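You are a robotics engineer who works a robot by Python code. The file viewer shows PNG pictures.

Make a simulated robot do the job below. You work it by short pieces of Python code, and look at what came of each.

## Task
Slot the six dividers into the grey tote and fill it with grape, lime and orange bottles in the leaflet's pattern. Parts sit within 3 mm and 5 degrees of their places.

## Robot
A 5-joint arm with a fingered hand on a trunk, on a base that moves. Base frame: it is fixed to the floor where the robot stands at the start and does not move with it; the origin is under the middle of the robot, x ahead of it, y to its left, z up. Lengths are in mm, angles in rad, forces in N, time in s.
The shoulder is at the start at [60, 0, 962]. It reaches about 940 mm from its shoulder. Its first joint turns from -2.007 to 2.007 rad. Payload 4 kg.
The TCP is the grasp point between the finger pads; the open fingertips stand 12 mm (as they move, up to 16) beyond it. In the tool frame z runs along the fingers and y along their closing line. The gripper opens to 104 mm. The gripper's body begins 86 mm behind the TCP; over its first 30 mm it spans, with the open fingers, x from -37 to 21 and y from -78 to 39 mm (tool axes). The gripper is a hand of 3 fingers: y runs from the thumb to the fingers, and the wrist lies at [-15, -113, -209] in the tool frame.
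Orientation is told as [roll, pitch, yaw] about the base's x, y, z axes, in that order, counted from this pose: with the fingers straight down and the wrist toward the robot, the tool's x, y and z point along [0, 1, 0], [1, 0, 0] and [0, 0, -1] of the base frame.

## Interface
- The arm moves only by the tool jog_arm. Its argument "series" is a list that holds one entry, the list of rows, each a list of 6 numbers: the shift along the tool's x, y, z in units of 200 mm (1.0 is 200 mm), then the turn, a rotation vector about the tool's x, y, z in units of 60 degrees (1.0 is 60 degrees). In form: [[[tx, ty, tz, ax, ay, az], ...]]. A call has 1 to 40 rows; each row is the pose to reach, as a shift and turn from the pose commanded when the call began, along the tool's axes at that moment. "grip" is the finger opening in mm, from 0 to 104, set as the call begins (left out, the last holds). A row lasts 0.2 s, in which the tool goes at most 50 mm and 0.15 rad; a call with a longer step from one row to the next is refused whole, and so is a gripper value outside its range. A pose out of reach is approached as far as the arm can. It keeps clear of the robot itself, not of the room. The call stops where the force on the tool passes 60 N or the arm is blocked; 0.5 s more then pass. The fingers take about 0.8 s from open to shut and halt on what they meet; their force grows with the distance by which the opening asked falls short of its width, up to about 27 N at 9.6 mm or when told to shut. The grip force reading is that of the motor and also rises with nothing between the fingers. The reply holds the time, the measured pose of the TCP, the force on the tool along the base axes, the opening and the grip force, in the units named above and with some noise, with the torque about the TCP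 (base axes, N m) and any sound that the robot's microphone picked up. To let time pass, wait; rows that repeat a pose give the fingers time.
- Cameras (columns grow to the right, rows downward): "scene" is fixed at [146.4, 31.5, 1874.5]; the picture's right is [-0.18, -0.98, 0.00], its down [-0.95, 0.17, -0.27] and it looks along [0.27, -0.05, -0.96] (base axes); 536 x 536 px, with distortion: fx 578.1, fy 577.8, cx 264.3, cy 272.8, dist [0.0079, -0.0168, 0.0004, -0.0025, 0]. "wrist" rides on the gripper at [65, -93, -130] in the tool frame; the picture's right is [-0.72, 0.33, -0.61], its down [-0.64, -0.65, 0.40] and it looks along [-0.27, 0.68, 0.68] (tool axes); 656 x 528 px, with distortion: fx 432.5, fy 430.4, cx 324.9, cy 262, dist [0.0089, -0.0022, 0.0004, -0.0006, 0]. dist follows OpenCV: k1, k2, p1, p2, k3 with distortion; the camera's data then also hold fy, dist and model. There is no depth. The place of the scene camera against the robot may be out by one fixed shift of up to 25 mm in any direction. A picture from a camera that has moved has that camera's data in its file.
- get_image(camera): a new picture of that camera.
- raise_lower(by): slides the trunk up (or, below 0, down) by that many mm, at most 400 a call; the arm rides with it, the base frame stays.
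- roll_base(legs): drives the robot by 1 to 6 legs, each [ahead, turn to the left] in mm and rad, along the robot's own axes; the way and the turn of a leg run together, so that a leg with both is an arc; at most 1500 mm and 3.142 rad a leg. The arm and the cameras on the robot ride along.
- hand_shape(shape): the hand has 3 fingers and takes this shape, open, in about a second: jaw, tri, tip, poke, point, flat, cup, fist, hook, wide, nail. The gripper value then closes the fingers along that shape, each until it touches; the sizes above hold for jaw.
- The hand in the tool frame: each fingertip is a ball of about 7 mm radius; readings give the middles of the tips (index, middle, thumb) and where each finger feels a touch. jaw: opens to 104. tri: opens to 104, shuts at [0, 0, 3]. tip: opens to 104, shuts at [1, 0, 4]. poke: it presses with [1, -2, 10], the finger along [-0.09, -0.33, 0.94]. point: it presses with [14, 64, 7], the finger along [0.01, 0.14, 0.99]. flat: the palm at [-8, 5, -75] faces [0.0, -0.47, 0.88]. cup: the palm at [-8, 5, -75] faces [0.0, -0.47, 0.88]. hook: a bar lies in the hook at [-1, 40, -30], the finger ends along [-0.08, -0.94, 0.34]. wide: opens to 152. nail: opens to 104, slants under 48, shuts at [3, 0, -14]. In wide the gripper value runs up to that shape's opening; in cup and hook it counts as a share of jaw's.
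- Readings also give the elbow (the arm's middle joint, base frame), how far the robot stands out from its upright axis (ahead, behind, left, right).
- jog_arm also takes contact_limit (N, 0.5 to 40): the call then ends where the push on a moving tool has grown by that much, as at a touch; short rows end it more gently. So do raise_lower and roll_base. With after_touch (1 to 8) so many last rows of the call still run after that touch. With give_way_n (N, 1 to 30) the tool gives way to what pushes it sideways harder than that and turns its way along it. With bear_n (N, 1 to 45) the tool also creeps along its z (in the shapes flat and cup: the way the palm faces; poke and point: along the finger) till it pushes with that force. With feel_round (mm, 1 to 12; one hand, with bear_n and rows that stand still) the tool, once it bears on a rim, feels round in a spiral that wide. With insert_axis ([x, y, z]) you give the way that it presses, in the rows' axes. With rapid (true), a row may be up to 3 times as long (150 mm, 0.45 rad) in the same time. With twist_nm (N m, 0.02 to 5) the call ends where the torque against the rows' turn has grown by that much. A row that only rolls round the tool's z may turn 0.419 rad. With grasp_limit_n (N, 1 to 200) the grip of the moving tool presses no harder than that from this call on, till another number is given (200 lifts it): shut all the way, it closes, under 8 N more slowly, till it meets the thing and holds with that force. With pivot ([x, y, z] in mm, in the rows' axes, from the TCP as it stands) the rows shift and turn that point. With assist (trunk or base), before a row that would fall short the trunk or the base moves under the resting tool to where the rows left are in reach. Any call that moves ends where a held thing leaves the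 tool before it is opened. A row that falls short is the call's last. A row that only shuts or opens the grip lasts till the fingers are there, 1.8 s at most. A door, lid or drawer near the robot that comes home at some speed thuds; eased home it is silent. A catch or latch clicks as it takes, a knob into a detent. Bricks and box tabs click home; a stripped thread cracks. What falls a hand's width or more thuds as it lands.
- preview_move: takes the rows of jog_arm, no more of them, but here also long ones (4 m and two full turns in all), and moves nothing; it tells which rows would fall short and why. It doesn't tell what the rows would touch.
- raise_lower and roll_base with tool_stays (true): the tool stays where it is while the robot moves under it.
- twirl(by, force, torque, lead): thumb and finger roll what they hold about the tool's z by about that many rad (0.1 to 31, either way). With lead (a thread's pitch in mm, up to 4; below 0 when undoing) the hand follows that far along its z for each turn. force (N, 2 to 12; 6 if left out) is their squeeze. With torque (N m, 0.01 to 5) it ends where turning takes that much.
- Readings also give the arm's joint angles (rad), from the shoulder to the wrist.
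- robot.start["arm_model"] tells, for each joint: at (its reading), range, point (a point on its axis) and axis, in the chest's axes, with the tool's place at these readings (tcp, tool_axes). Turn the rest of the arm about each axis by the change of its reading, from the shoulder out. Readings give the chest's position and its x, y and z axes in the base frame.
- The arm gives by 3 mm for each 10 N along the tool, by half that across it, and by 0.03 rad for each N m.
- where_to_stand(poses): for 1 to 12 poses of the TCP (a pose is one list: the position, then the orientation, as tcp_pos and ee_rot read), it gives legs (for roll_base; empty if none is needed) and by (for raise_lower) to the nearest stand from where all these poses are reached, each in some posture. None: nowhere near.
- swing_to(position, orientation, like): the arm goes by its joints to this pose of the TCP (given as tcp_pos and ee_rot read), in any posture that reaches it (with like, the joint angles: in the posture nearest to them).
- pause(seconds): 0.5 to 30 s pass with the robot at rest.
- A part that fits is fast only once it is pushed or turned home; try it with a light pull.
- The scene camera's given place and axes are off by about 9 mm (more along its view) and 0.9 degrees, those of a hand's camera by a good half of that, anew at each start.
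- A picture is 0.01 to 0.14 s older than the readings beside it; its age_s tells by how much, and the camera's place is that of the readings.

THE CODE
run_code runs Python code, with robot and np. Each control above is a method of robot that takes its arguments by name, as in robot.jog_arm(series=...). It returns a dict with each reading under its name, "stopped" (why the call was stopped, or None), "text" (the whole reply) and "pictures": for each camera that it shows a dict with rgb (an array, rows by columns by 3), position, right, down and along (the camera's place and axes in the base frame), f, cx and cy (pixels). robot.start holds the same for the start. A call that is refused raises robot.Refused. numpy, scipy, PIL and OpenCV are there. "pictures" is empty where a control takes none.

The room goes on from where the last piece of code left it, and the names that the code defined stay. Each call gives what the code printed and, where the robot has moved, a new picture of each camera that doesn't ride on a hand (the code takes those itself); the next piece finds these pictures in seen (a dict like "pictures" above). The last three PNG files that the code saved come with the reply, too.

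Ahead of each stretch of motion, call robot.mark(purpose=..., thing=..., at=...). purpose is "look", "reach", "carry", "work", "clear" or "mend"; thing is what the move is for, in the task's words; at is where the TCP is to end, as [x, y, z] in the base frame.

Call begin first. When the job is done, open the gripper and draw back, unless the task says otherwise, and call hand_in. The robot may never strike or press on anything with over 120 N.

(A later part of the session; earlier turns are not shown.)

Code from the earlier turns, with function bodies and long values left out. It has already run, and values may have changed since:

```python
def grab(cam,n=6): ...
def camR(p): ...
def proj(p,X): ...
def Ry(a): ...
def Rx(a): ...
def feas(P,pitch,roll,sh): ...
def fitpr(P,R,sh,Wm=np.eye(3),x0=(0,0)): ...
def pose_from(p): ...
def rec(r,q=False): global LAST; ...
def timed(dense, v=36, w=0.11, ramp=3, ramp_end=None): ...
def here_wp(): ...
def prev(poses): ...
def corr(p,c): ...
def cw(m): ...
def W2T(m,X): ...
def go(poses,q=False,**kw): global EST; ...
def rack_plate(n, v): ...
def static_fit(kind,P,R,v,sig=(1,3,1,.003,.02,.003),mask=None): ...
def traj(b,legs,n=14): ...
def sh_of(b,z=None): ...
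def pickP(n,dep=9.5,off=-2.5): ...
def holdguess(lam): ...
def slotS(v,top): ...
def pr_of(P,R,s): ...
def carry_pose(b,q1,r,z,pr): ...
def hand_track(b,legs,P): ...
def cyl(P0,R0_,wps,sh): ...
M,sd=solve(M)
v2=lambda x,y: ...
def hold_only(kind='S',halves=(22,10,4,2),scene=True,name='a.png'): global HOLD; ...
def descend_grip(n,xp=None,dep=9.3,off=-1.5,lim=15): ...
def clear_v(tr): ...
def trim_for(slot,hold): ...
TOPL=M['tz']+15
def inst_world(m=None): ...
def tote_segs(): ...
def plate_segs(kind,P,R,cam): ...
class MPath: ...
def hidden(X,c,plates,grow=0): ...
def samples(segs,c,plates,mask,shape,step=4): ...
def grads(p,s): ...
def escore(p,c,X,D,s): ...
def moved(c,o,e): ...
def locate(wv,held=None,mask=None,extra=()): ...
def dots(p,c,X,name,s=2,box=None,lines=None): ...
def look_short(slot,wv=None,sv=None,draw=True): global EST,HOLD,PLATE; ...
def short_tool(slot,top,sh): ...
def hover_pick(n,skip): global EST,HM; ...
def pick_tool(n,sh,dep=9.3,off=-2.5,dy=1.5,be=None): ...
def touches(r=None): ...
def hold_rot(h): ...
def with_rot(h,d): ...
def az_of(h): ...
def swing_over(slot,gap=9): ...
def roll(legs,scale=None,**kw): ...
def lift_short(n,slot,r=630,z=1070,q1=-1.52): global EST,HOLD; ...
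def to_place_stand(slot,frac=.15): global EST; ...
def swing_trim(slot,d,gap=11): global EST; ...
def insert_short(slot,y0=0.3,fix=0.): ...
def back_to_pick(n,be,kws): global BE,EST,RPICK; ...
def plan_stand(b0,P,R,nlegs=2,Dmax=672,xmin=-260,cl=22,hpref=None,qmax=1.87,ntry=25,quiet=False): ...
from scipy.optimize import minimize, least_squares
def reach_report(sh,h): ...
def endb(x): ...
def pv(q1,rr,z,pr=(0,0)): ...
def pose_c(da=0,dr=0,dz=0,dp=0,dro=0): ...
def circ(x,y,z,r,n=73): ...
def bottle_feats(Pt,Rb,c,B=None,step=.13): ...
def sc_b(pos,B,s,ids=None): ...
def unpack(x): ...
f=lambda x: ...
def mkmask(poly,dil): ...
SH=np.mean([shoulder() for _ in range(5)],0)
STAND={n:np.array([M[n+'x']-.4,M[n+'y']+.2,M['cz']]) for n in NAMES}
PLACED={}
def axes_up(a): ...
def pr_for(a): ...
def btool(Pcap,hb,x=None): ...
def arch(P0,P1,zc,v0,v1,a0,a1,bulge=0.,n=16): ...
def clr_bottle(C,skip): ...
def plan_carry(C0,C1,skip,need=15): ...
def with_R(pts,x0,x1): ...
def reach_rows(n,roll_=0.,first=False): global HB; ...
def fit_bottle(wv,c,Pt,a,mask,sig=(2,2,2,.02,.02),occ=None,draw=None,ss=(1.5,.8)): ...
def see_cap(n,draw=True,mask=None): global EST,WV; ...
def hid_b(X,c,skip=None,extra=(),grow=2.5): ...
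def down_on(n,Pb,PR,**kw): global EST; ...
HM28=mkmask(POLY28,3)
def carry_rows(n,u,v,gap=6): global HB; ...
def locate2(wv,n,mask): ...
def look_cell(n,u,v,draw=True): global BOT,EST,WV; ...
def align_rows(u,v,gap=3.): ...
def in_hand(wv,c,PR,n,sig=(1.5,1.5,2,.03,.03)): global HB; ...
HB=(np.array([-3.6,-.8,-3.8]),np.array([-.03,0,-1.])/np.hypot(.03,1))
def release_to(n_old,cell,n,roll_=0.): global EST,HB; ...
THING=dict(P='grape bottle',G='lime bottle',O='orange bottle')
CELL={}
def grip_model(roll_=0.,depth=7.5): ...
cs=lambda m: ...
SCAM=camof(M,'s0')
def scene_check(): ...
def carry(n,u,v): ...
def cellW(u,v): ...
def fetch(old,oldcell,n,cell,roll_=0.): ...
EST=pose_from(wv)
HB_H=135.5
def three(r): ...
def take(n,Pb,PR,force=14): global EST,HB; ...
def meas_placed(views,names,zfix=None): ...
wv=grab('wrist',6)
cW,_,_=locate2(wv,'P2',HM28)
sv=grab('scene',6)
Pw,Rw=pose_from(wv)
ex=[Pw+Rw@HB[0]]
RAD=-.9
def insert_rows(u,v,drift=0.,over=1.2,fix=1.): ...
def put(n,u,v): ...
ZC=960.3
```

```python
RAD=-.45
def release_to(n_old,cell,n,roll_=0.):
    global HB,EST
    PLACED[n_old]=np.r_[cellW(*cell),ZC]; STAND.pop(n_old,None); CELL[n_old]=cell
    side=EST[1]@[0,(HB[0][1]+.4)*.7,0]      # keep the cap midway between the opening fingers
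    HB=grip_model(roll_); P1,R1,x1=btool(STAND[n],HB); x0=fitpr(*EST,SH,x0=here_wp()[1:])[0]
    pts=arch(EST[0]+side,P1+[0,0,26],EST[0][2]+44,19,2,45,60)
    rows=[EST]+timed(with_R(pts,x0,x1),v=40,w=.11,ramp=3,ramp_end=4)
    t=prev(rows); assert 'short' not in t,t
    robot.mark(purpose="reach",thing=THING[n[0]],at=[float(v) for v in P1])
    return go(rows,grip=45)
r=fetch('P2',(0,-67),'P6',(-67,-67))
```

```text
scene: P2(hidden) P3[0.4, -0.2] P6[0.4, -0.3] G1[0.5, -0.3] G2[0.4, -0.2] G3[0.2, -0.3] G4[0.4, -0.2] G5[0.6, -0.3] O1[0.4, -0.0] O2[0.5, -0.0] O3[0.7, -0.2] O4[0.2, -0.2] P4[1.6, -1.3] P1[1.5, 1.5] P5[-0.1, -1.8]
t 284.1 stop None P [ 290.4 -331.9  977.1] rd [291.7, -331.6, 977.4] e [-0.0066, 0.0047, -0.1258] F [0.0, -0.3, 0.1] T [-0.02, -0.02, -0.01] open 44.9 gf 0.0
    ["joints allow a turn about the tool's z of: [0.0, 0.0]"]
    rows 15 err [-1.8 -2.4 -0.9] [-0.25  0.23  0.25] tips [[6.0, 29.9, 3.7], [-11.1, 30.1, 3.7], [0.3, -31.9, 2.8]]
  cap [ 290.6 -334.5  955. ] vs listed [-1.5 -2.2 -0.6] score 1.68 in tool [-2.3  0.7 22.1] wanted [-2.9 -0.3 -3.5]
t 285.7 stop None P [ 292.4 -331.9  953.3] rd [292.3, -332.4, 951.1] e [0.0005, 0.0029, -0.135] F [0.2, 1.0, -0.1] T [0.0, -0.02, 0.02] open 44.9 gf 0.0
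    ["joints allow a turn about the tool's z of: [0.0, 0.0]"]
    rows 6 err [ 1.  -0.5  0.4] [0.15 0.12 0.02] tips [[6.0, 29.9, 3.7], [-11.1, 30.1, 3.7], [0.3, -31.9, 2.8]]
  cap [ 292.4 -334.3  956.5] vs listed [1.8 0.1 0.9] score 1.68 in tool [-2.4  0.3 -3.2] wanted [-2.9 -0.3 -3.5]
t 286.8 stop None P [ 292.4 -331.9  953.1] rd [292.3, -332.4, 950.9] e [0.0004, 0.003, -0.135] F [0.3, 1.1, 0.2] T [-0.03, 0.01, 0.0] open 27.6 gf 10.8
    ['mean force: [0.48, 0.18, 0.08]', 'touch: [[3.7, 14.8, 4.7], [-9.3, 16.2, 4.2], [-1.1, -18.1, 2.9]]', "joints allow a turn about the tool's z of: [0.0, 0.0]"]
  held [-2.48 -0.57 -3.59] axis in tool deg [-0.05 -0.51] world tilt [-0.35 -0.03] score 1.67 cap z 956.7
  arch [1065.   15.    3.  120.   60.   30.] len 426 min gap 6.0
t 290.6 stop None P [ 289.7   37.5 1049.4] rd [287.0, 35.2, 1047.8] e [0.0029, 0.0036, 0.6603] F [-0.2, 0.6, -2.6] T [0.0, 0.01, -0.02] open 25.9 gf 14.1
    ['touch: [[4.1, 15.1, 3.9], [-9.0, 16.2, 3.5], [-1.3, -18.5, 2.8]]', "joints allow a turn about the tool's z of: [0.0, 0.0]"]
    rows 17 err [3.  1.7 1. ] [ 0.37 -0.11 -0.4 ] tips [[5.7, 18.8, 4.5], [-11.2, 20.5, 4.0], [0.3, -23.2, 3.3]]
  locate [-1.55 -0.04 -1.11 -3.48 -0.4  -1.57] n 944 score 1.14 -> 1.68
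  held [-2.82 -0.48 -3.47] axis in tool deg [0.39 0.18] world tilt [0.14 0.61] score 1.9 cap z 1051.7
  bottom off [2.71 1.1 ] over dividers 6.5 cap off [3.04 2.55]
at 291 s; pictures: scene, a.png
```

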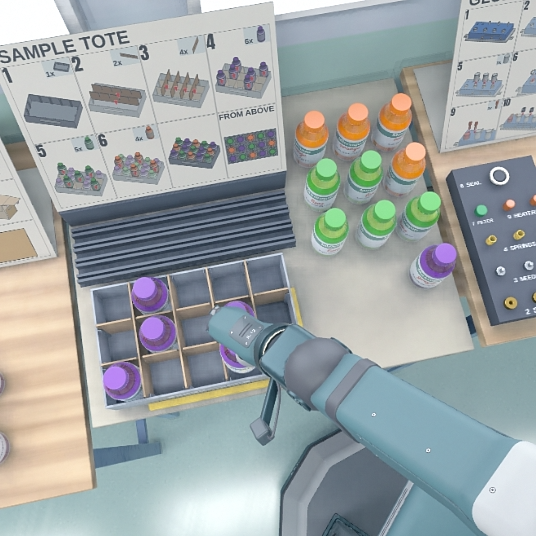

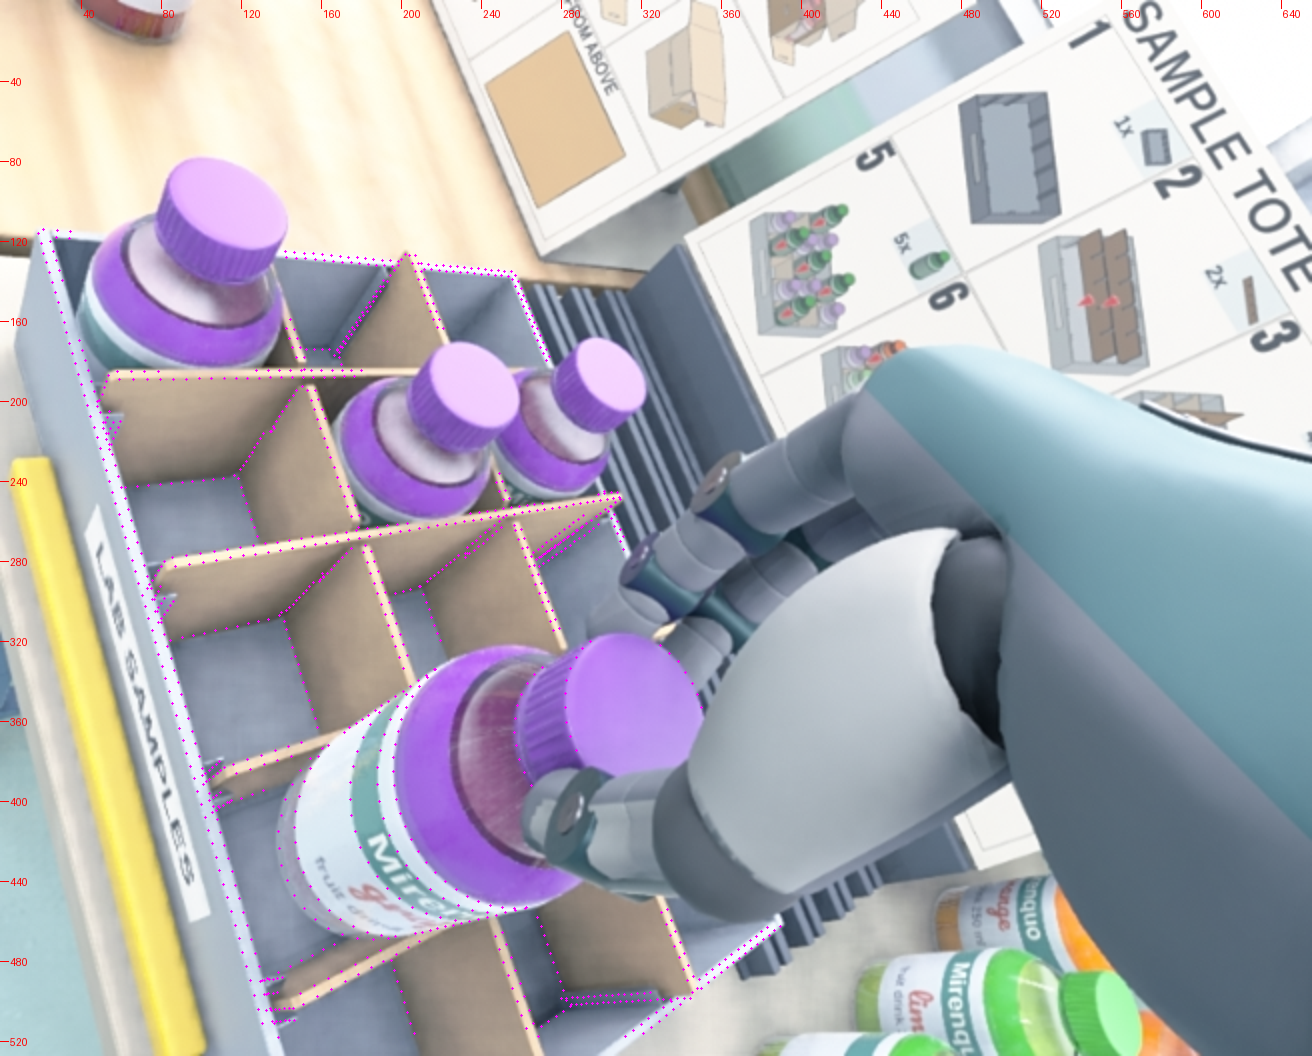

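```python
def carry_rows(n,u,v,gap=6):
    global HB
    cw_=cellW(u,v); er=(cw_-SH[:2])/np.linalg.norm(cw_-SH[:2])
    C0=EST[0]+EST[1]@HB[0]; C1=np.r_[cw_-1.5*er,TOPL+gap+HB_H]
    bb=plan_carry(C0,C1,n); zc,v0,v1,a0,a1,bl=bb[1]; print('  arch',np.round(bb[1],0),'len',round(bb[0]),'min gap',clr_bottle(bb[2],n).min().round(1))
    x0=fitpr(*EST,SH,x0=here_wp()[1:])[0]; x1=pr_for(HB[1]); C=bb[2]
    s=np.r_[0,np.cumsum(np.linalg.norm(np.diff(C,axis=0),axis=1))]; s/=s[-1]
    dense=[btool(p,HB,x0+(x1-x0)*min(1,max(0,t*1.5-.1)))[:2] for p,t in zip(C,s)]
    return timed(dense,v=36,w=.11,ramp=4,ramp_end=5)
ok=put('P6',-67,-67); assert ok
r=fetch('P6',(-67,-67),'P3',(67,-134))
```

```text
t 295.1 stop None P [286.1  33.2 958.2] rd [284.6, 33.2, 956.4] e [0.005, -0.0039, 0.6572] F [-0.5, -0.4, 0.0] T [0.01, -0.06, 0.01] open 26.0 gf 13.9
    ['touch: [[4.8, 16.0, 3.9], [-9.1, 15.9, 4.1], [-0.7, -18.2, 3.2]]', "joints allow a turn about the tool's z of: [0.0, 0.0]"]
    rows 21 err [ 0.6 -1.4  1.7] [-0.05 -0.1   0.04] tips [[5.7, 18.8, 4.5], [-10.8, 20.3, 4.4], [0.3, -23.2, 3.3]]
  locate [-0.57  1.21 -1.11 -2.95 -0.77 -2.22] n 804 score 1.31 -> 1.74
  held [-2.75 -0.75 -3.76] axis in tool deg [ 0.01 -0.01] world tilt [-0.06 -0.2 ] score 1.81 cap z 960.9
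  bottom off [ 0.28 -0.13] over dividers -84.4 cap off [ 0.15 -0.59]
  seated
  scene: P3[0.4, -0.2] P6(hidden) G1[0.5, -0.3] G2[0.4, -0.2] G3[0.2, -0.2] G4[0.3, -0.2] G5[0.6, -0.3] O1[0.4, -0.1] O2[0.5, -0.0] O3[0.7, -0.2] O4[0.2, -0.2] P4[1.6, -1.3] P1[1.5, 1.3] P5[-0.0, -1.8] P2[-0.8, -1.7]
t 299.2 stop None P [ 384.8 -328.8  974.9] rd [384.7, -328.8, 974.8] e [0.0013, 0.0032, -0.1078] F [0.0, -0.4, -0.1] T [-0.01, 0.07, 0.02] open 45.2 gf 0.0
    ["joints allow a turn about the tool's z of: [0.0, 0.0]"]
    rows 15 err [ 0.8 -1.4 -3.2] [ 0.16  0.08 -0.28] tips [[5.9, 30.4, 4.0], [-12.0, 29.9, 4.3], [-0.7, -30.9, 3.4]]
  cap [ 382.5 -332.   955.5] vs listed [-0.9 -1.7 -0.2] score 1.67 in tool [-3.4 -1.9 19.5] wanted [-2.9 -0.3 -3.5]
t 300.7 stop None P [ 381.9 -328.2  952.2] rd [382.2, -328.9, 952.2] e [0.0042, 0.0016, -0.1052] F [0.2, 0.0, 1.0] T [0.0, -0.02, 0.04] open 45.2 gf 0.1
    ["joints allow a turn about the tool's z of: [0.0, 0.0]"]
    rows 5 err [-1.   0.5  0.2] [0.19 0.08 0.03] tips [[5.9, 30.4, 4.0], [-12.0, 29.9, 4.3], [-0.7, -30.9, 3.4]]
  cap [ 383.  -331.9  955.2] vs listed [ 0.5  0.1 -0.4] score 1.71 in tool [-3.5  1.4 -3. ] wanted [-2.9 -0.3 -3.5]
t 301.8 stop None P [ 382.2 -328.2  951.8] rd [382.5, -328.9, 951.8] e [0.0042, 0.0015, -0.1051] F [0.2, 0.7, -0.1] T [0.0, -0.01, 0.01] open 29.4 gf 9.6
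    ['mean force: [0.21, -0.1, 0.38]', 'touch: [[4.1, 17.3, 4.5], [-8.9, 17.8, 4.2], [-0.4, -16.1, 3.5]]', "joints allow a turn about the tool's z of: [0.0, 0.0]"]
  held [-3.46  0.53 -4.09] axis in tool deg [ 0.28 -0.49] world tilt [-0.4   0.08] score 1.74 cap z 955.8
  arch [1065.   15.    3.  120.   60.    0.] len 353 min gap 6.0
t 305.3 stop None P [ 416.3  -31.3 1047.7] rd [415.9, -31.6, 1047.5] e [0.0043, 0.008, 0.4302] F [0.9, -0.7, -2.6] T [0.0, 0.03, 0.0] open 29.0 gf 14.0
    ['touch: [[4.7, 17.8, 3.8], [-9.5, 17.4, 4.2], [-1.4, -17.2, 3.0]]', "joints allow a turn about the tool's z of: [0.0, 0.0]"]
    rows 15 err [-1.3  1.   0.4] [0.02 0.   0.2 ] tips [[5.6, 19.7, 4.1], [-11.4, 22.3, 4.6], [-0.2, -22.1, 2.6]]
  locate [-0.91  0.67  0.79 -1.33 -0.55 -1.  ] n 540 score 1.41 -> 1.56
  held [-4.16  0.72 -3.96] axis in tool deg [-1.11  0.46] world tilt [ 1.37 -0.77] score 1.89 cap z 1052.4
  bottom off [-6.12  2.41] over dividers 7.2 cap off [-2.88  0.59]
at 305 s; pictures: scene, a.png
```

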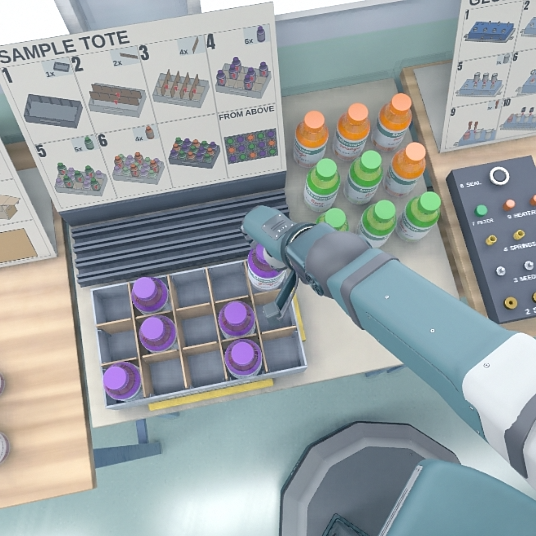

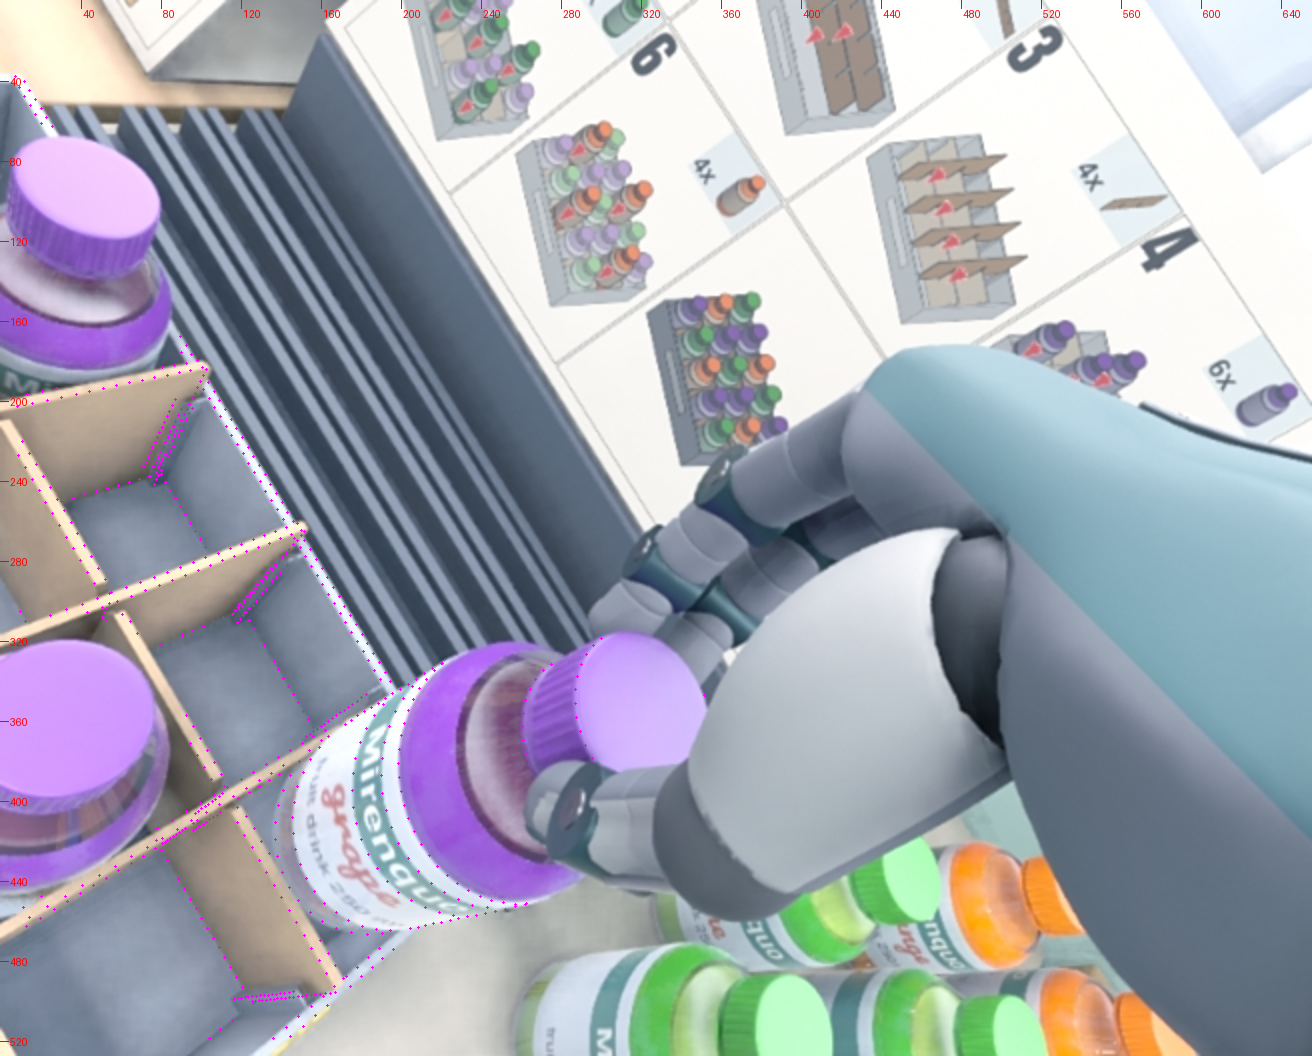

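```python
def carry_rows(n,u,v,gap=6):
    cw_=cellW(u,v); er=(cw_-SH[:2])/np.linalg.norm(cw_-SH[:2])
    a=Ry(np.radians(.7))@Rx(np.radians(.5))@HB[1]; hb=(HB[0],a)     # the usual settling in the grip once lifted
    C0=EST[0]+EST[1]@HB[0]; C1=np.r_[cw_-1.*er,TOPL+gap+HB_H]
    bb=plan_carry(C0,C1,n); zc,v0,v1,a0,a1,bl=bb[1]; print('  arch',np.round(bb[1],0),'len',round(bb[0]),'min gap',clr_bottle(bb[2],n).min().round(1))
    x0=fitpr(*EST,SH,x0=here_wp()[1:])[0]; x1=pr_for(a); C=bb[2]
    s=np.r_[0,np.cumsum(np.linalg.norm(np.diff(C,axis=0),axis=1))]; s/=s[-1]
    dense=[btool(p,hb,x0+(x1-x0)*min(1,max(0,t*1.5-.1)))[:2] for p,t in zip(C,s)]
    return timed(dense,v=36,w=.11,ramp=4,ramp_end=5)
print(np.degrees(Ry(np.radians(.7))@Rx(np.radians(.5))@np.array([0,0,-1.]))[:2])
def put(n,u,v):
    off=np.linalg.norm((BOT[0]-BOT[1]*HB_H)[:2]-cellW(u,v))
    if off>3.8:
        r=go(align_rows(u,v,gap=3.)[0],contact_limit=4); assert not r['stopped']; look_cell(n,u,v,draw=False)
        assert np.linalg.norm((BOT[0]-BOT[1]*HB_H)[:2]-cellW(u,v))<3.8
    rows=insert_rows(u,v); r=go(rows,contact_limit=5); look_cell(n,u,v)
    ok=BOT[0][2]<ZC+2.; print('  seated' if ok else '  NOT SEATED'); return ok
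ok=put('P3',67,-134)
```

```text
[-0.7  0.5]
t 306.2 stop None P [ 418.7  -31.1 1042.2] rd [417.6, -33.6, 1042.3] e [-0.0199, -0.004, 0.463] F [-0.1, 1.0, -2.4] T [-0.01, 0.01, -0.04] open 29.0 gf 14.1
    ['touch: [[4.2, 17.3, 3.6], [-10.1, 16.8, 3.9], [-1.3, -16.4, 2.9]]', "joints allow a turn about the tool's z of: [0.0, 0.0]"]
    rows 2 err [-0.1 -1.  -1.9] [-0.13  0.19 -0.03] tips [[5.6, 19.7, 4.1], [-11.4, 22.3, 4.6], [-0.2, -22.1, 2.6]]
  locate [-0.41 -0.07  1.12 -0.96 -1.65 -0.77] n 531 score 1.49 -> 1.55
  held [-4.23  0.64 -3.78] axis in tool deg [-1.39  0.33] world tilt [ 0.11 -0.12] score 1.9 cap z 1047.2
  bottom off [-0.25  0.35] over dividers 2.0 cap off [0.01 0.06]
t 311.1 stop stopped in row 20: the force on the tool changed by as much as was asked; the commanded pose now lies on the row's line, as far along as the tool got P [419.4 -32.8 957.5] rd [417.5, -32.9, 956.3] e [-0.0279, -0.0112, 0.4702] F [0.4, -0.1, -1.7] T [0.03, 0.09, -0.04] open 28.4 gf 14.3
    ['touch: [[4.4, 15.7, 3.8], [-8.2, 18.4, 3.9], [-0.7, -17.3, 3.8]]', "joints allow a turn about the tool's z of: [0.0, 0.0]", "stopped in row 20: the force on the tool changed by as much as was asked; the commanded pose now lies on the row's line, as far along as the tool got"]
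    rows 20 err [ 0.6 -1.4  1.7] [-0.04 -0.39  0.06] tips [[5.6, 19.7, 4.1], [-11.4, 22.3, 4.6], [-0.2, -22.1, 2.6]]
  locate [-1.71  1.01  0.52 -1.86 -1.04 -2.05] n 525 score 0.88 -> 1.48
  held [-4.37  0.42 -3.65] axis in tool deg [-1.49 -0.21] world tilt [-0.87 -0.18] score 1.71 cap z 961.8
  bottom off [ 1.34 -0.3 ] over dividers -83.4 cap off [-0.72 -0.73]
  seated
at 311 s; pictures: scene, a.png
```

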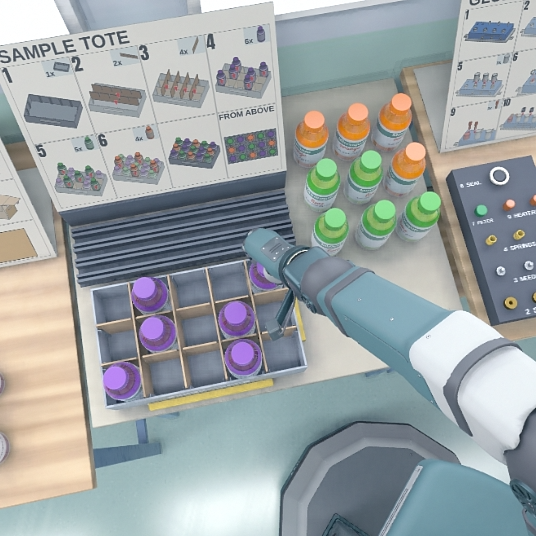

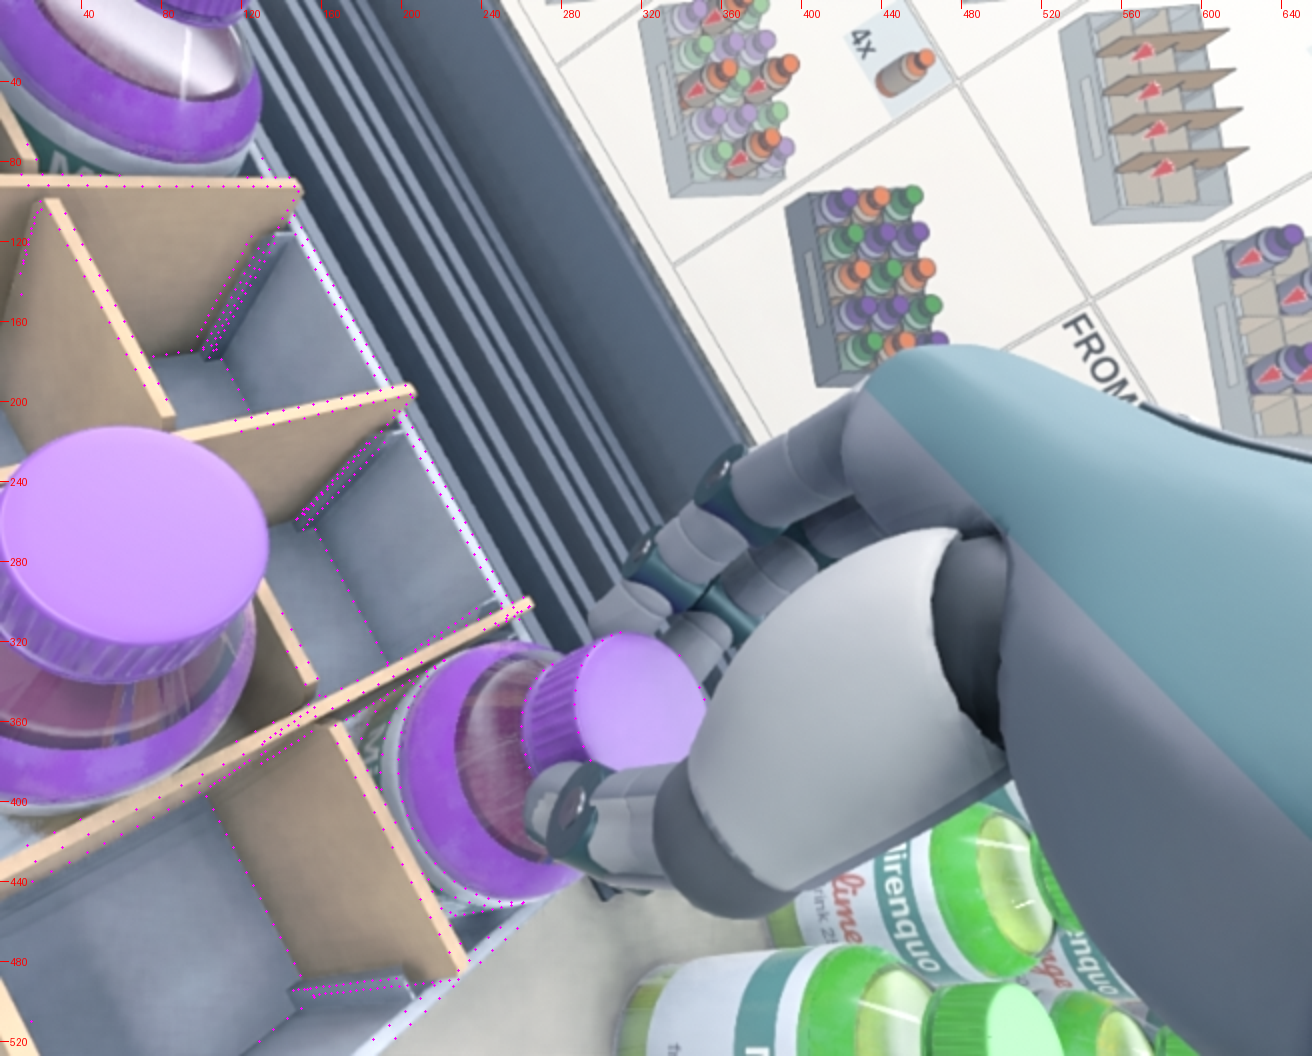

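```python
r=fetch('P3',(67,-134),'G3',(67,134))
```

```text
scene: P3(hidden) G1[0.5, -0.3] G2[0.4, -0.2] G3[0.2, -0.2] G4[0.3, -0.2] G5[0.6, -0.3] O1[0.4, -0.0] O2[0.5, -0.0] O3[0.7, -0.2] O4[0.2, -0.2] P4[1.6, -1.3] P1[1.5, 1.4] P5[-0.1, -1.8] P2[-1.3, -1.7] P6[-0.6, -0.7]
t 314.3 stop None P [ 481.9 -160.5  974.3] rd [481.2, -161.0, 975.2] e [0.0005, 0.0069, 0.1959] F [0.6, 0.5, -0.2] T [0.0, 0.02, 0.0] open 44.3 gf 0.2
    ["joints allow a turn about the tool's z of: [0.0, 0.0]"]
    rows 10 err [ 1.3  0.5 -3.3] [-0.09  0.39  0.01] tips [[5.4, 30.6, 3.7], [-11.3, 29.2, 3.8], [-0.3, -30.2, 3.4]]
  cap [ 481.1 -164.2  955.1] vs listed [ 0.6 -0.1 -0.5] score 1.67 in tool [-3.5 -1.3 19.2] wanted [-2.9 -0.3 -3.5]
t 315.8 stop None P [ 481.3 -162.8  952.2] rd [479.4, -162.4, 952.7] e [-0.0004, -0.0006, 0.1969] F [-0.7, -0.2, 0.0] T [0.0, -0.02, 0.0] open 44.3 gf 0.0
    ["joints allow a turn about the tool's z of: [0.0, 0.0]"]
    rows 5 err [-0.5 -1.2  0.6] [-0.06 -0.03  0.15] tips [[5.4, 30.6, 3.7], [-11.3, 29.2, 3.8], [-0.3, -30.2, 3.4]]
  cap [ 481.1 -165.6  954.9] vs listed [-0.  -1.3 -0.7] score 1.68 in tool [-2.7 -0.7 -2.7] wanted [-2.9 -0.3 -3.5]
t 317.1 stop None P [ 481.4 -162.8  952.1] rd [479.5, -162.3, 952.6] e [-0.0004, -0.0008, 0.1969] F [1.0, 0.7, 0.2] T [0.0, 0.0, -0.01] open 29.6 gf 7.5
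    ['mean force: [-0.03, -0.03, 0.07]', 'touch: [[4.2, 14.8, 3.7], [-10.0, 14.9, 4.3], [-0.8, -18.9, 2.9]]', "joints allow a turn about the tool's z of: [0.0, 0.0]"]
  held [-3.36 -1.08 -1.87] axis in tool deg [-0.23 -0.12] world tilt [-0.12 -0.24] score 1.69 cap z 954.0
  arch [1113.   40.   35.  120.   30.    0.] len 549 min gap 5.8
t 321.8 stop None P [ 417.9  236.4 1052.4] rd [415.7, 235.0, 1052.4] e [-0.0133, -0.0134, 0.7873] F [0.3, -0.3, -2.4] T [-0.01, 0.03, 0.02] open 26.9 gf 13.9
    ['touch: [[4.5, 13.4, 4.5], [-9.9, 15.8, 4.3], [-2.1, -19.3, 2.6]]', "joints allow a turn about the tool's z of: [0.0, 0.0]"]
    rows 21 err [-1.3 -0.2  3.1] [ 0.37 -0.12 -0.23] tips [[6.2, 18.7, 4.0], [-10.6, 19.9, 3.9], [-0.9, -24.0, 2.0]]
  locate [-1.4  -0.68  0.09  0.69  1.25  0.54] n 203 score 1.01 -> 1.52
  held [-4.03 -1.4  -2.32] axis in tool deg [-1.63 -0.06] world tilt [ 0.1  -1.24] score 1.82 cap z 1054.8
  bottom off [-2.36  1.3 ] over dividers 9.6 cap off [-2.13 -1.63]
at 322 s; pictures: scene, a.png
```

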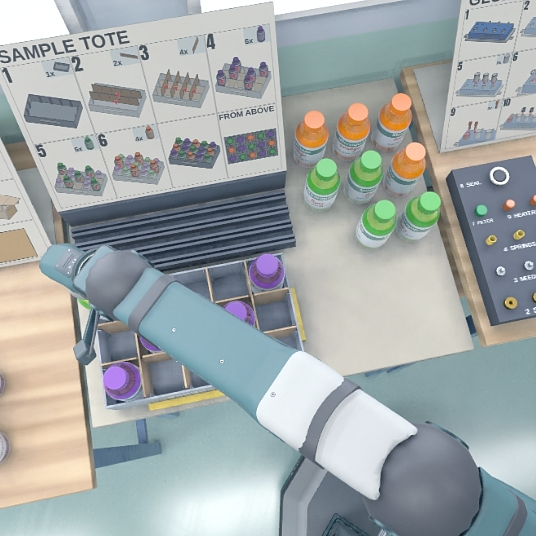

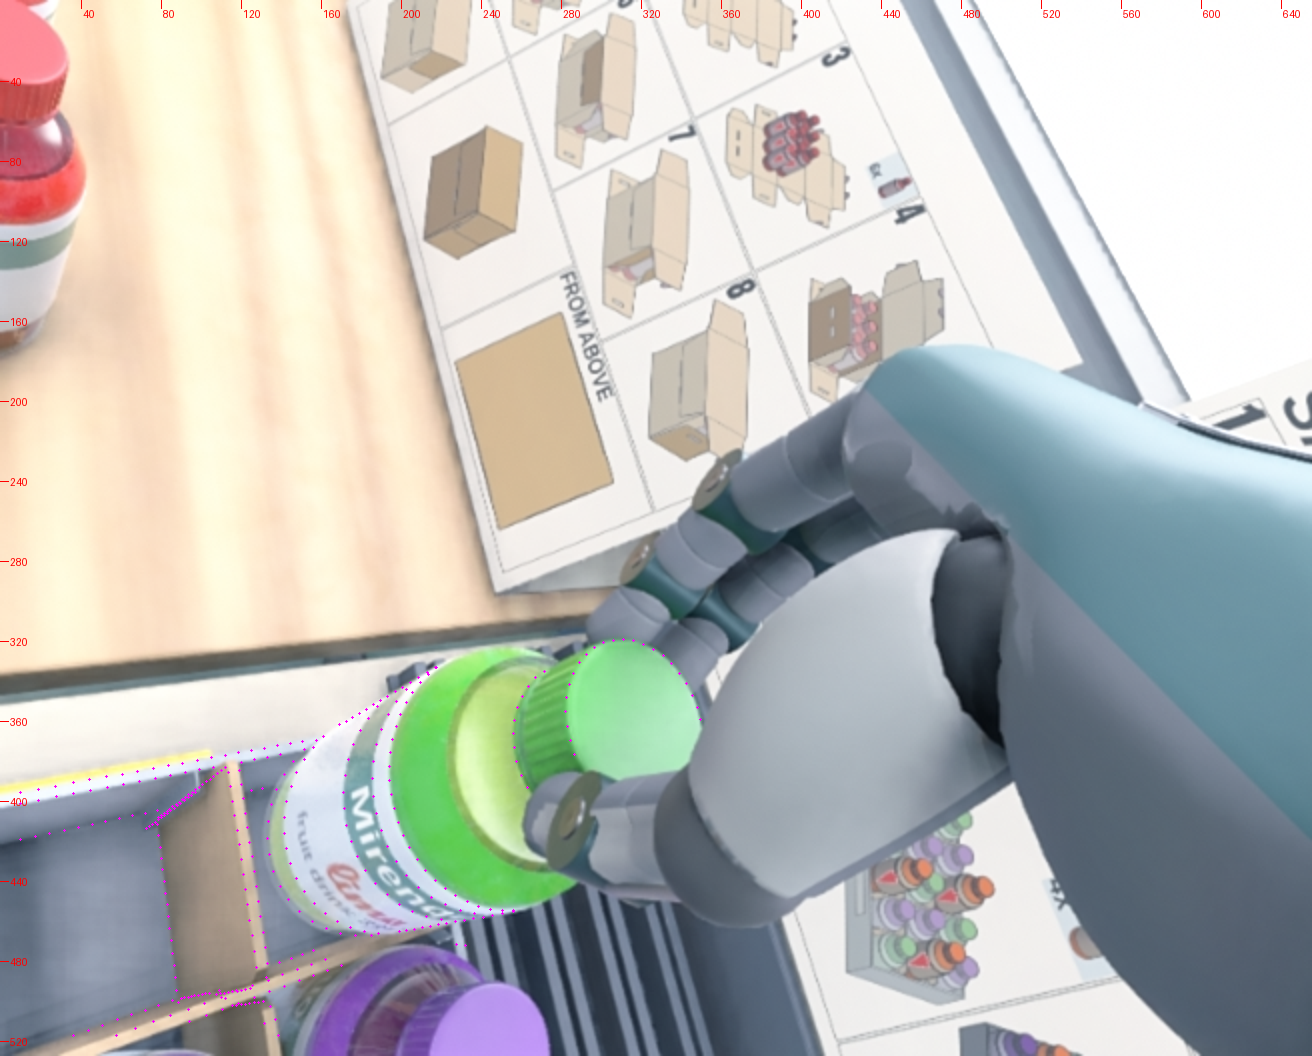

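```python
ok=put('G3',67,134); assert ok
r=fetch('G3',(67,134),'G4',(-67,67))
```

```text
t 326.5 stop None P [418.8 236.8 958.1] rd [418.1, 235.4, 958.5] e [-0.0294, -0.0024, 0.8116] F [0.7, 0.0, 0.9] T [0.0, 0.02, -0.02] open 27.9 gf 13.8
    ['touch: [[4.6, 15.4, 3.4], [-10.1, 15.0, 4.0], [-1.3, -18.8, 3.1]]', "joints allow a turn about the tool's z of: [0.0, 0.0]"]
    rows 21 err [ 0.2 -0.9  1.6] [ 0.08 -0.18  0.16] tips [[6.2, 18.7, 4.0], [-10.6, 19.9, 3.9], [0.6, -23.0, 3.6]]
  locate [-0.62  0.06 -0.91  0.28 -0.28  1.02] n 203 score 1.23 -> 1.5
  held [-3.88 -1.04 -2.43] axis in tool deg [-1.35  0.32] world tilt [-0.14  0.34] score 1.64 cap z 959.7
  bottom off [ 0.09 -0.89] over dividers -85.5 cap off [-0.23 -0.08]
  seated
  scene: G1[0.5, -0.2] G2[0.4, -0.2] G3(hidden) G4[0.3, -0.2] G5[0.6, -0.3] O1[0.4, -0.0] O2[0.5, -0.0] O3[0.7, -0.2] O4[0.2, -0.2] P4[1.3, -1.3] P1(hidden) P5(hidden) P2[-0.8, -1.9] P6(hidden) P3[1.5, -0.7]
t 331.1 stop None P [ 478.6 -249.3  979.8] rd [478.2, -249.3, 978.3] e [-0.0035, 0.005, 0.0529] F [0.3, -0.4, 0.3] T [0.01, 0.01, -0.01] open 45.7 gf 0.1
    ["joints allow a turn about the tool's z of: [0.0, 0.0]"]
    rows 18 err [ 0.1 -1.7  0.9] [-0.2   0.3   0.13] tips [[7.4, 30.4, 4.3], [-10.5, 30.2, 4.1], [-0.5, -31.6, 3.3]]
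  cap [ 478.2 -252.1  956.3] vs listed [-0.  -1.6  0.7] score 1.66 in tool [-2.8 -0.5 23.5] wanted [-2.9 -0.3 -3.5]
t 333.0 stop None P [ 479.5 -249.2  952.6] rd [478.1, -249.9, 951.7] e [-0.0027, 0.0023, 0.0532] F [-1.5, 0.2, 0.7] T [-0.01, 0.03, -0.01] open 45.7 gf 0.0
    ["joints allow a turn about the tool's z of: [0.0, 0.0]"]
    rows 6 err [ 0.5 -0.3 -0.3] [-0.17  0.17  0.3 ] tips [[5.2, 30.2, 3.7], [-10.5, 30.2, 4.1], [-0.5, -31.6, 3.3]]
  cap [ 479.7 -252.2  955.6] vs listed [ 1.5 -0.1  0. ] score 1.68 in tool [-3.   0.  -3.1] wanted [-2.9 -0.3 -3.5]
t 334.5 stop None P [ 479.3 -249.2  952.4] rd [478.0, -249.9, 951.4] e [-0.0028, 0.0024, 0.0533] F [0.0, 0.7, -0.4] T [-0.01, 0.02, -0.02] open 28.8 gf 9.4
    ['mean force: [0.03, 0.3, -0.12]', 'touch: [[3.1, 16.1, 3.9], [-8.8, 16.7, 4.0], [-1.3, -16.5, 3.2]]', "joints allow a turn about the tool's z of: [0.0, 0.0]"]
  held [-2.82 -0.55 -4.23] axis in tool deg [-0.16 -0.59] world tilt [-0.45 -0.03] score 1.7 cap z 956.6
  arch [1113.   15.    3.  120.   60.   30.] len 586 min gap 6.0
t 339.4 stop None P [ 285.8  169.1 1047.3] rd [284.9, 168.4, 1047.1] e [-0.0124, 0.0012, 0.8609] F [-0.5, 0.0, -2.7] T [0.01, 0.06, 0.0] open 27.8 gf 14.0
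    ['touch: [[4.1, 16.1, 4.2], [-8.7, 17.1, 4.1], [-1.4, -17.3, 3.2]]', "joints allow a turn about the tool's z of: [0.0, 0.0]"]
    rows 22 err [1.4 0.9 0.2] [ 0.09  0.14 -0.15] tips [[5.8, 20.2, 4.1], [-11.3, 20.7, 4.1], [-0.4, -22.5, 2.9]]
  locate [-0.21  0.69 -0.48 -0.04 -0.84 -0.32] n 371 score 1.49 -> 1.58
  held [-3.09 -0.06 -3.69] axis in tool deg [-1.12 -0.46] world tilt [ 0.01 -0.56] score 1.94 cap z 1050.6
  bottom off [1.53 2.69] over dividers 5.3 cap off [1.55 1.36]
at 339 s; pictures: scene, a.png
```

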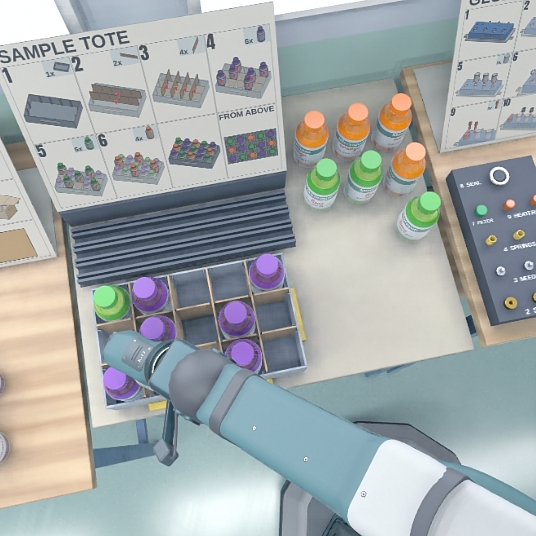

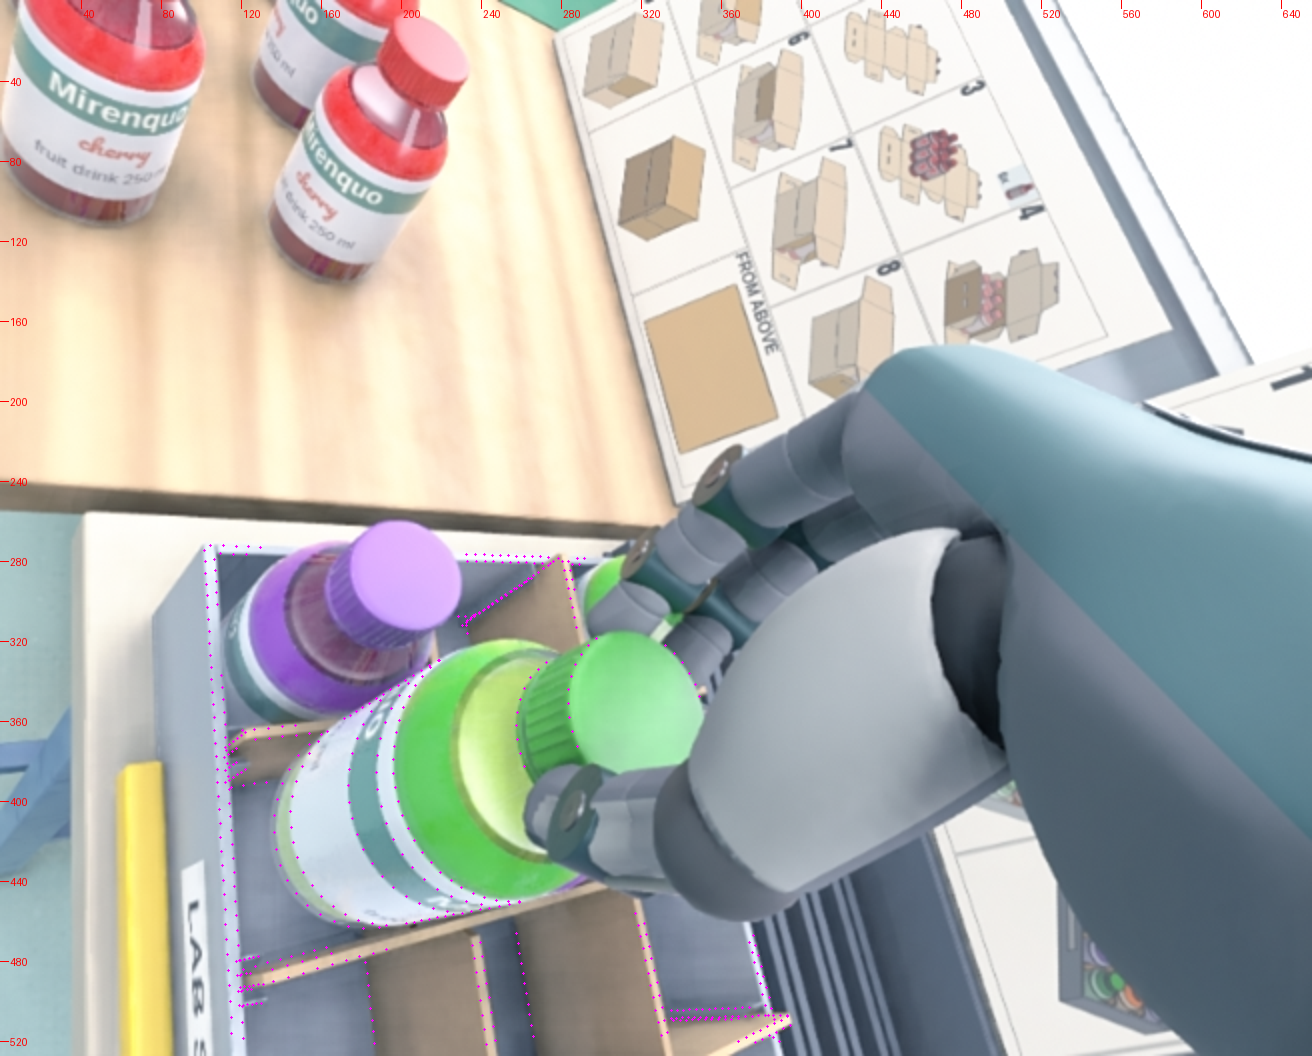

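```python
ok=put('G4',-67,67); assert ok
r=fetch('G4',(-67,67),'G5',(0,0))
```

```text
t 343.9 stop None P [283.7 169.5 956.6] rd [284.1, 166.6, 957.2] e [-0.0159, 0.0015, 0.8655] F [0.1, 0.0, -1.0] T [-0.02, 0.0, -0.01] open 27.9 gf 13.9
    ['touch: [[4.2, 16.1, 3.7], [-8.3, 17.3, 3.2], [-1.6, -16.5, 3.2]]', "joints allow a turn about the tool's z of: [0.0, 0.0]"]
    rows 20 err [0.2 0.  1.6] [ 0.45 -0.07 -0.29] tips [[5.8, 20.2, 4.1], [-11.3, 20.7, 4.1], [-0.4, -22.5, 2.9]]
  locate [ 1.44 -0.33 -0.16 -1.72 -2.39 -0.18] n 289 score 1.32 -> 1.77
  held [-3.22  0.27 -3.58] axis in tool deg [-1.48 -0.33] world tilt [ 0.14 -0.46] score 1.81 cap z 960.1
  bottom off [1.06 2.02] over dividers -85.1 cap off [1.39 0.94]
  seated
  scene: G1[0.5, -0.3] G2[0.4, -0.2] G4(hidden) G5[0.5, -0.3] O1[0.4, -0.0] O2[0.5, -0.0] O3[0.7, -0.2] O4[0.2, -0.2] P4[1.5, -0.7] P1[1.5, 1.5] P5[-0.0, -1.8] P2[-1.1, -1.8] P6[-0.8, -0.9] P3[1.5, -0.7] G3[0.3, 0.0]
t 349.0 stop None P [ 477.4 -328.   978.4] rd [476.8, -330.0, 978.0] e [-0.001, 0.0022, -0.0841] F [0.1, 0.0, 0.5] T [-0.05, 0.04, 0.0] open 44.4 gf 0.0
    ["joints allow a turn about the tool's z of: [0.0, 0.0]"]
    rows 19 err [-1.5 -1.5  0.1] [-0.02  0.04  0.01] tips [[7.2, 30.4, 4.8], [-10.9, 30.3, 4.7], [-0.1, -30.5, 2.7]]
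  cap [ 477.9 -331.2  955.3] vs listed [-0.2 -0.8 -0.3] score 1.62 in tool [-3.2  0.8 23.1] wanted [-2.9 -0.3 -3.5]
t 350.6 stop None P [ 479.2 -331.   953.3] rd [478.6, -330.4, 953.4] e [-0.0019, 0.0005, -0.0852] F [0.0, -0.3, -0.4] T [0.02, 0.02, -0.02] open 44.4 gf 0.1
    ["joints allow a turn about the tool's z of: [0.0, 0.0]"]
    rows 6 err [ 0.5 -2.4  1.4] [-0.11 -0.01  0.06] tips [[7.2, 30.4, 4.8], [-10.9, 30.3, 4.7], [-0.1, -30.5, 2.7]]
  cap [ 478.2 -332.7  955.6] vs listed [ 0.3 -1.5  0. ] score 1.64 in tool [-1.8 -0.9 -2.3] wanted [-2.9 -0.3 -3.5]
t 352.1 stop None P [ 479.4 -330.9  953.1] rd [478.8, -330.3, 953.2] e [-0.0017, 0.0002, -0.0854] F [-0.1, -0.1, 0.5] T [-0.01, -0.01, -0.04] open 29.0 gf 9.3
    ['mean force: [-0.01, -0.1, -0.11]', 'touch: [[4.2, 16.2, 3.9], [-9.4, 14.9, 4.1], [-0.7, -18.2, 3.1]]', "joints allow a turn about the tool's z of: [0.0, 0.0]"]
  held [-2.19 -0.4  -1.5 ] axis in tool deg [-0.27  0.24] world tilt [ 0.24 -0.19] score 1.62 cap z 954.6
  arch [1113.   15.   35.  120.   30.    0.] len 590 min gap 5.9
t 356.9 stop None P [ 354.   103.8 1048.6] rd [351.6, 102.6, 1049.4] e [-0.0149, -0.0086, 0.7075] F [0.5, -0.2, -1.8] T [-0.01, 0.04, 0.0] open 27.3 gf 14.2
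    ['touch: [[4.1, 16.3, 3.7], [-8.6, 14.4, 4.2], [-1.0, -18.5, 3.4]]', "joints allow a turn about the tool's z of: [0.0, 0.0]"]
    rows 22 err [ 1.2  2.5 -0.7] [-0.04  0.27  0.04] tips [[5.8, 20.2, 4.6], [-11.0, 19.6, 4.0], [-1.4, -23.3, 2.7]]
  locate [-0.16  0.83 -0.54 -1.76 -0.26  0.26] n 399 score 1.61 -> 1.72
  held [-2.16 -1.06 -2.63] axis in tool deg [-0.36  0.19] world tilt [-0.56  0.28] score 1.94 cap z 1050.7
  bottom off [2.21 2.24] over dividers 5.5 cap off [0.89 2.9 ]
at 357 s; pictures: scene, a.png
```

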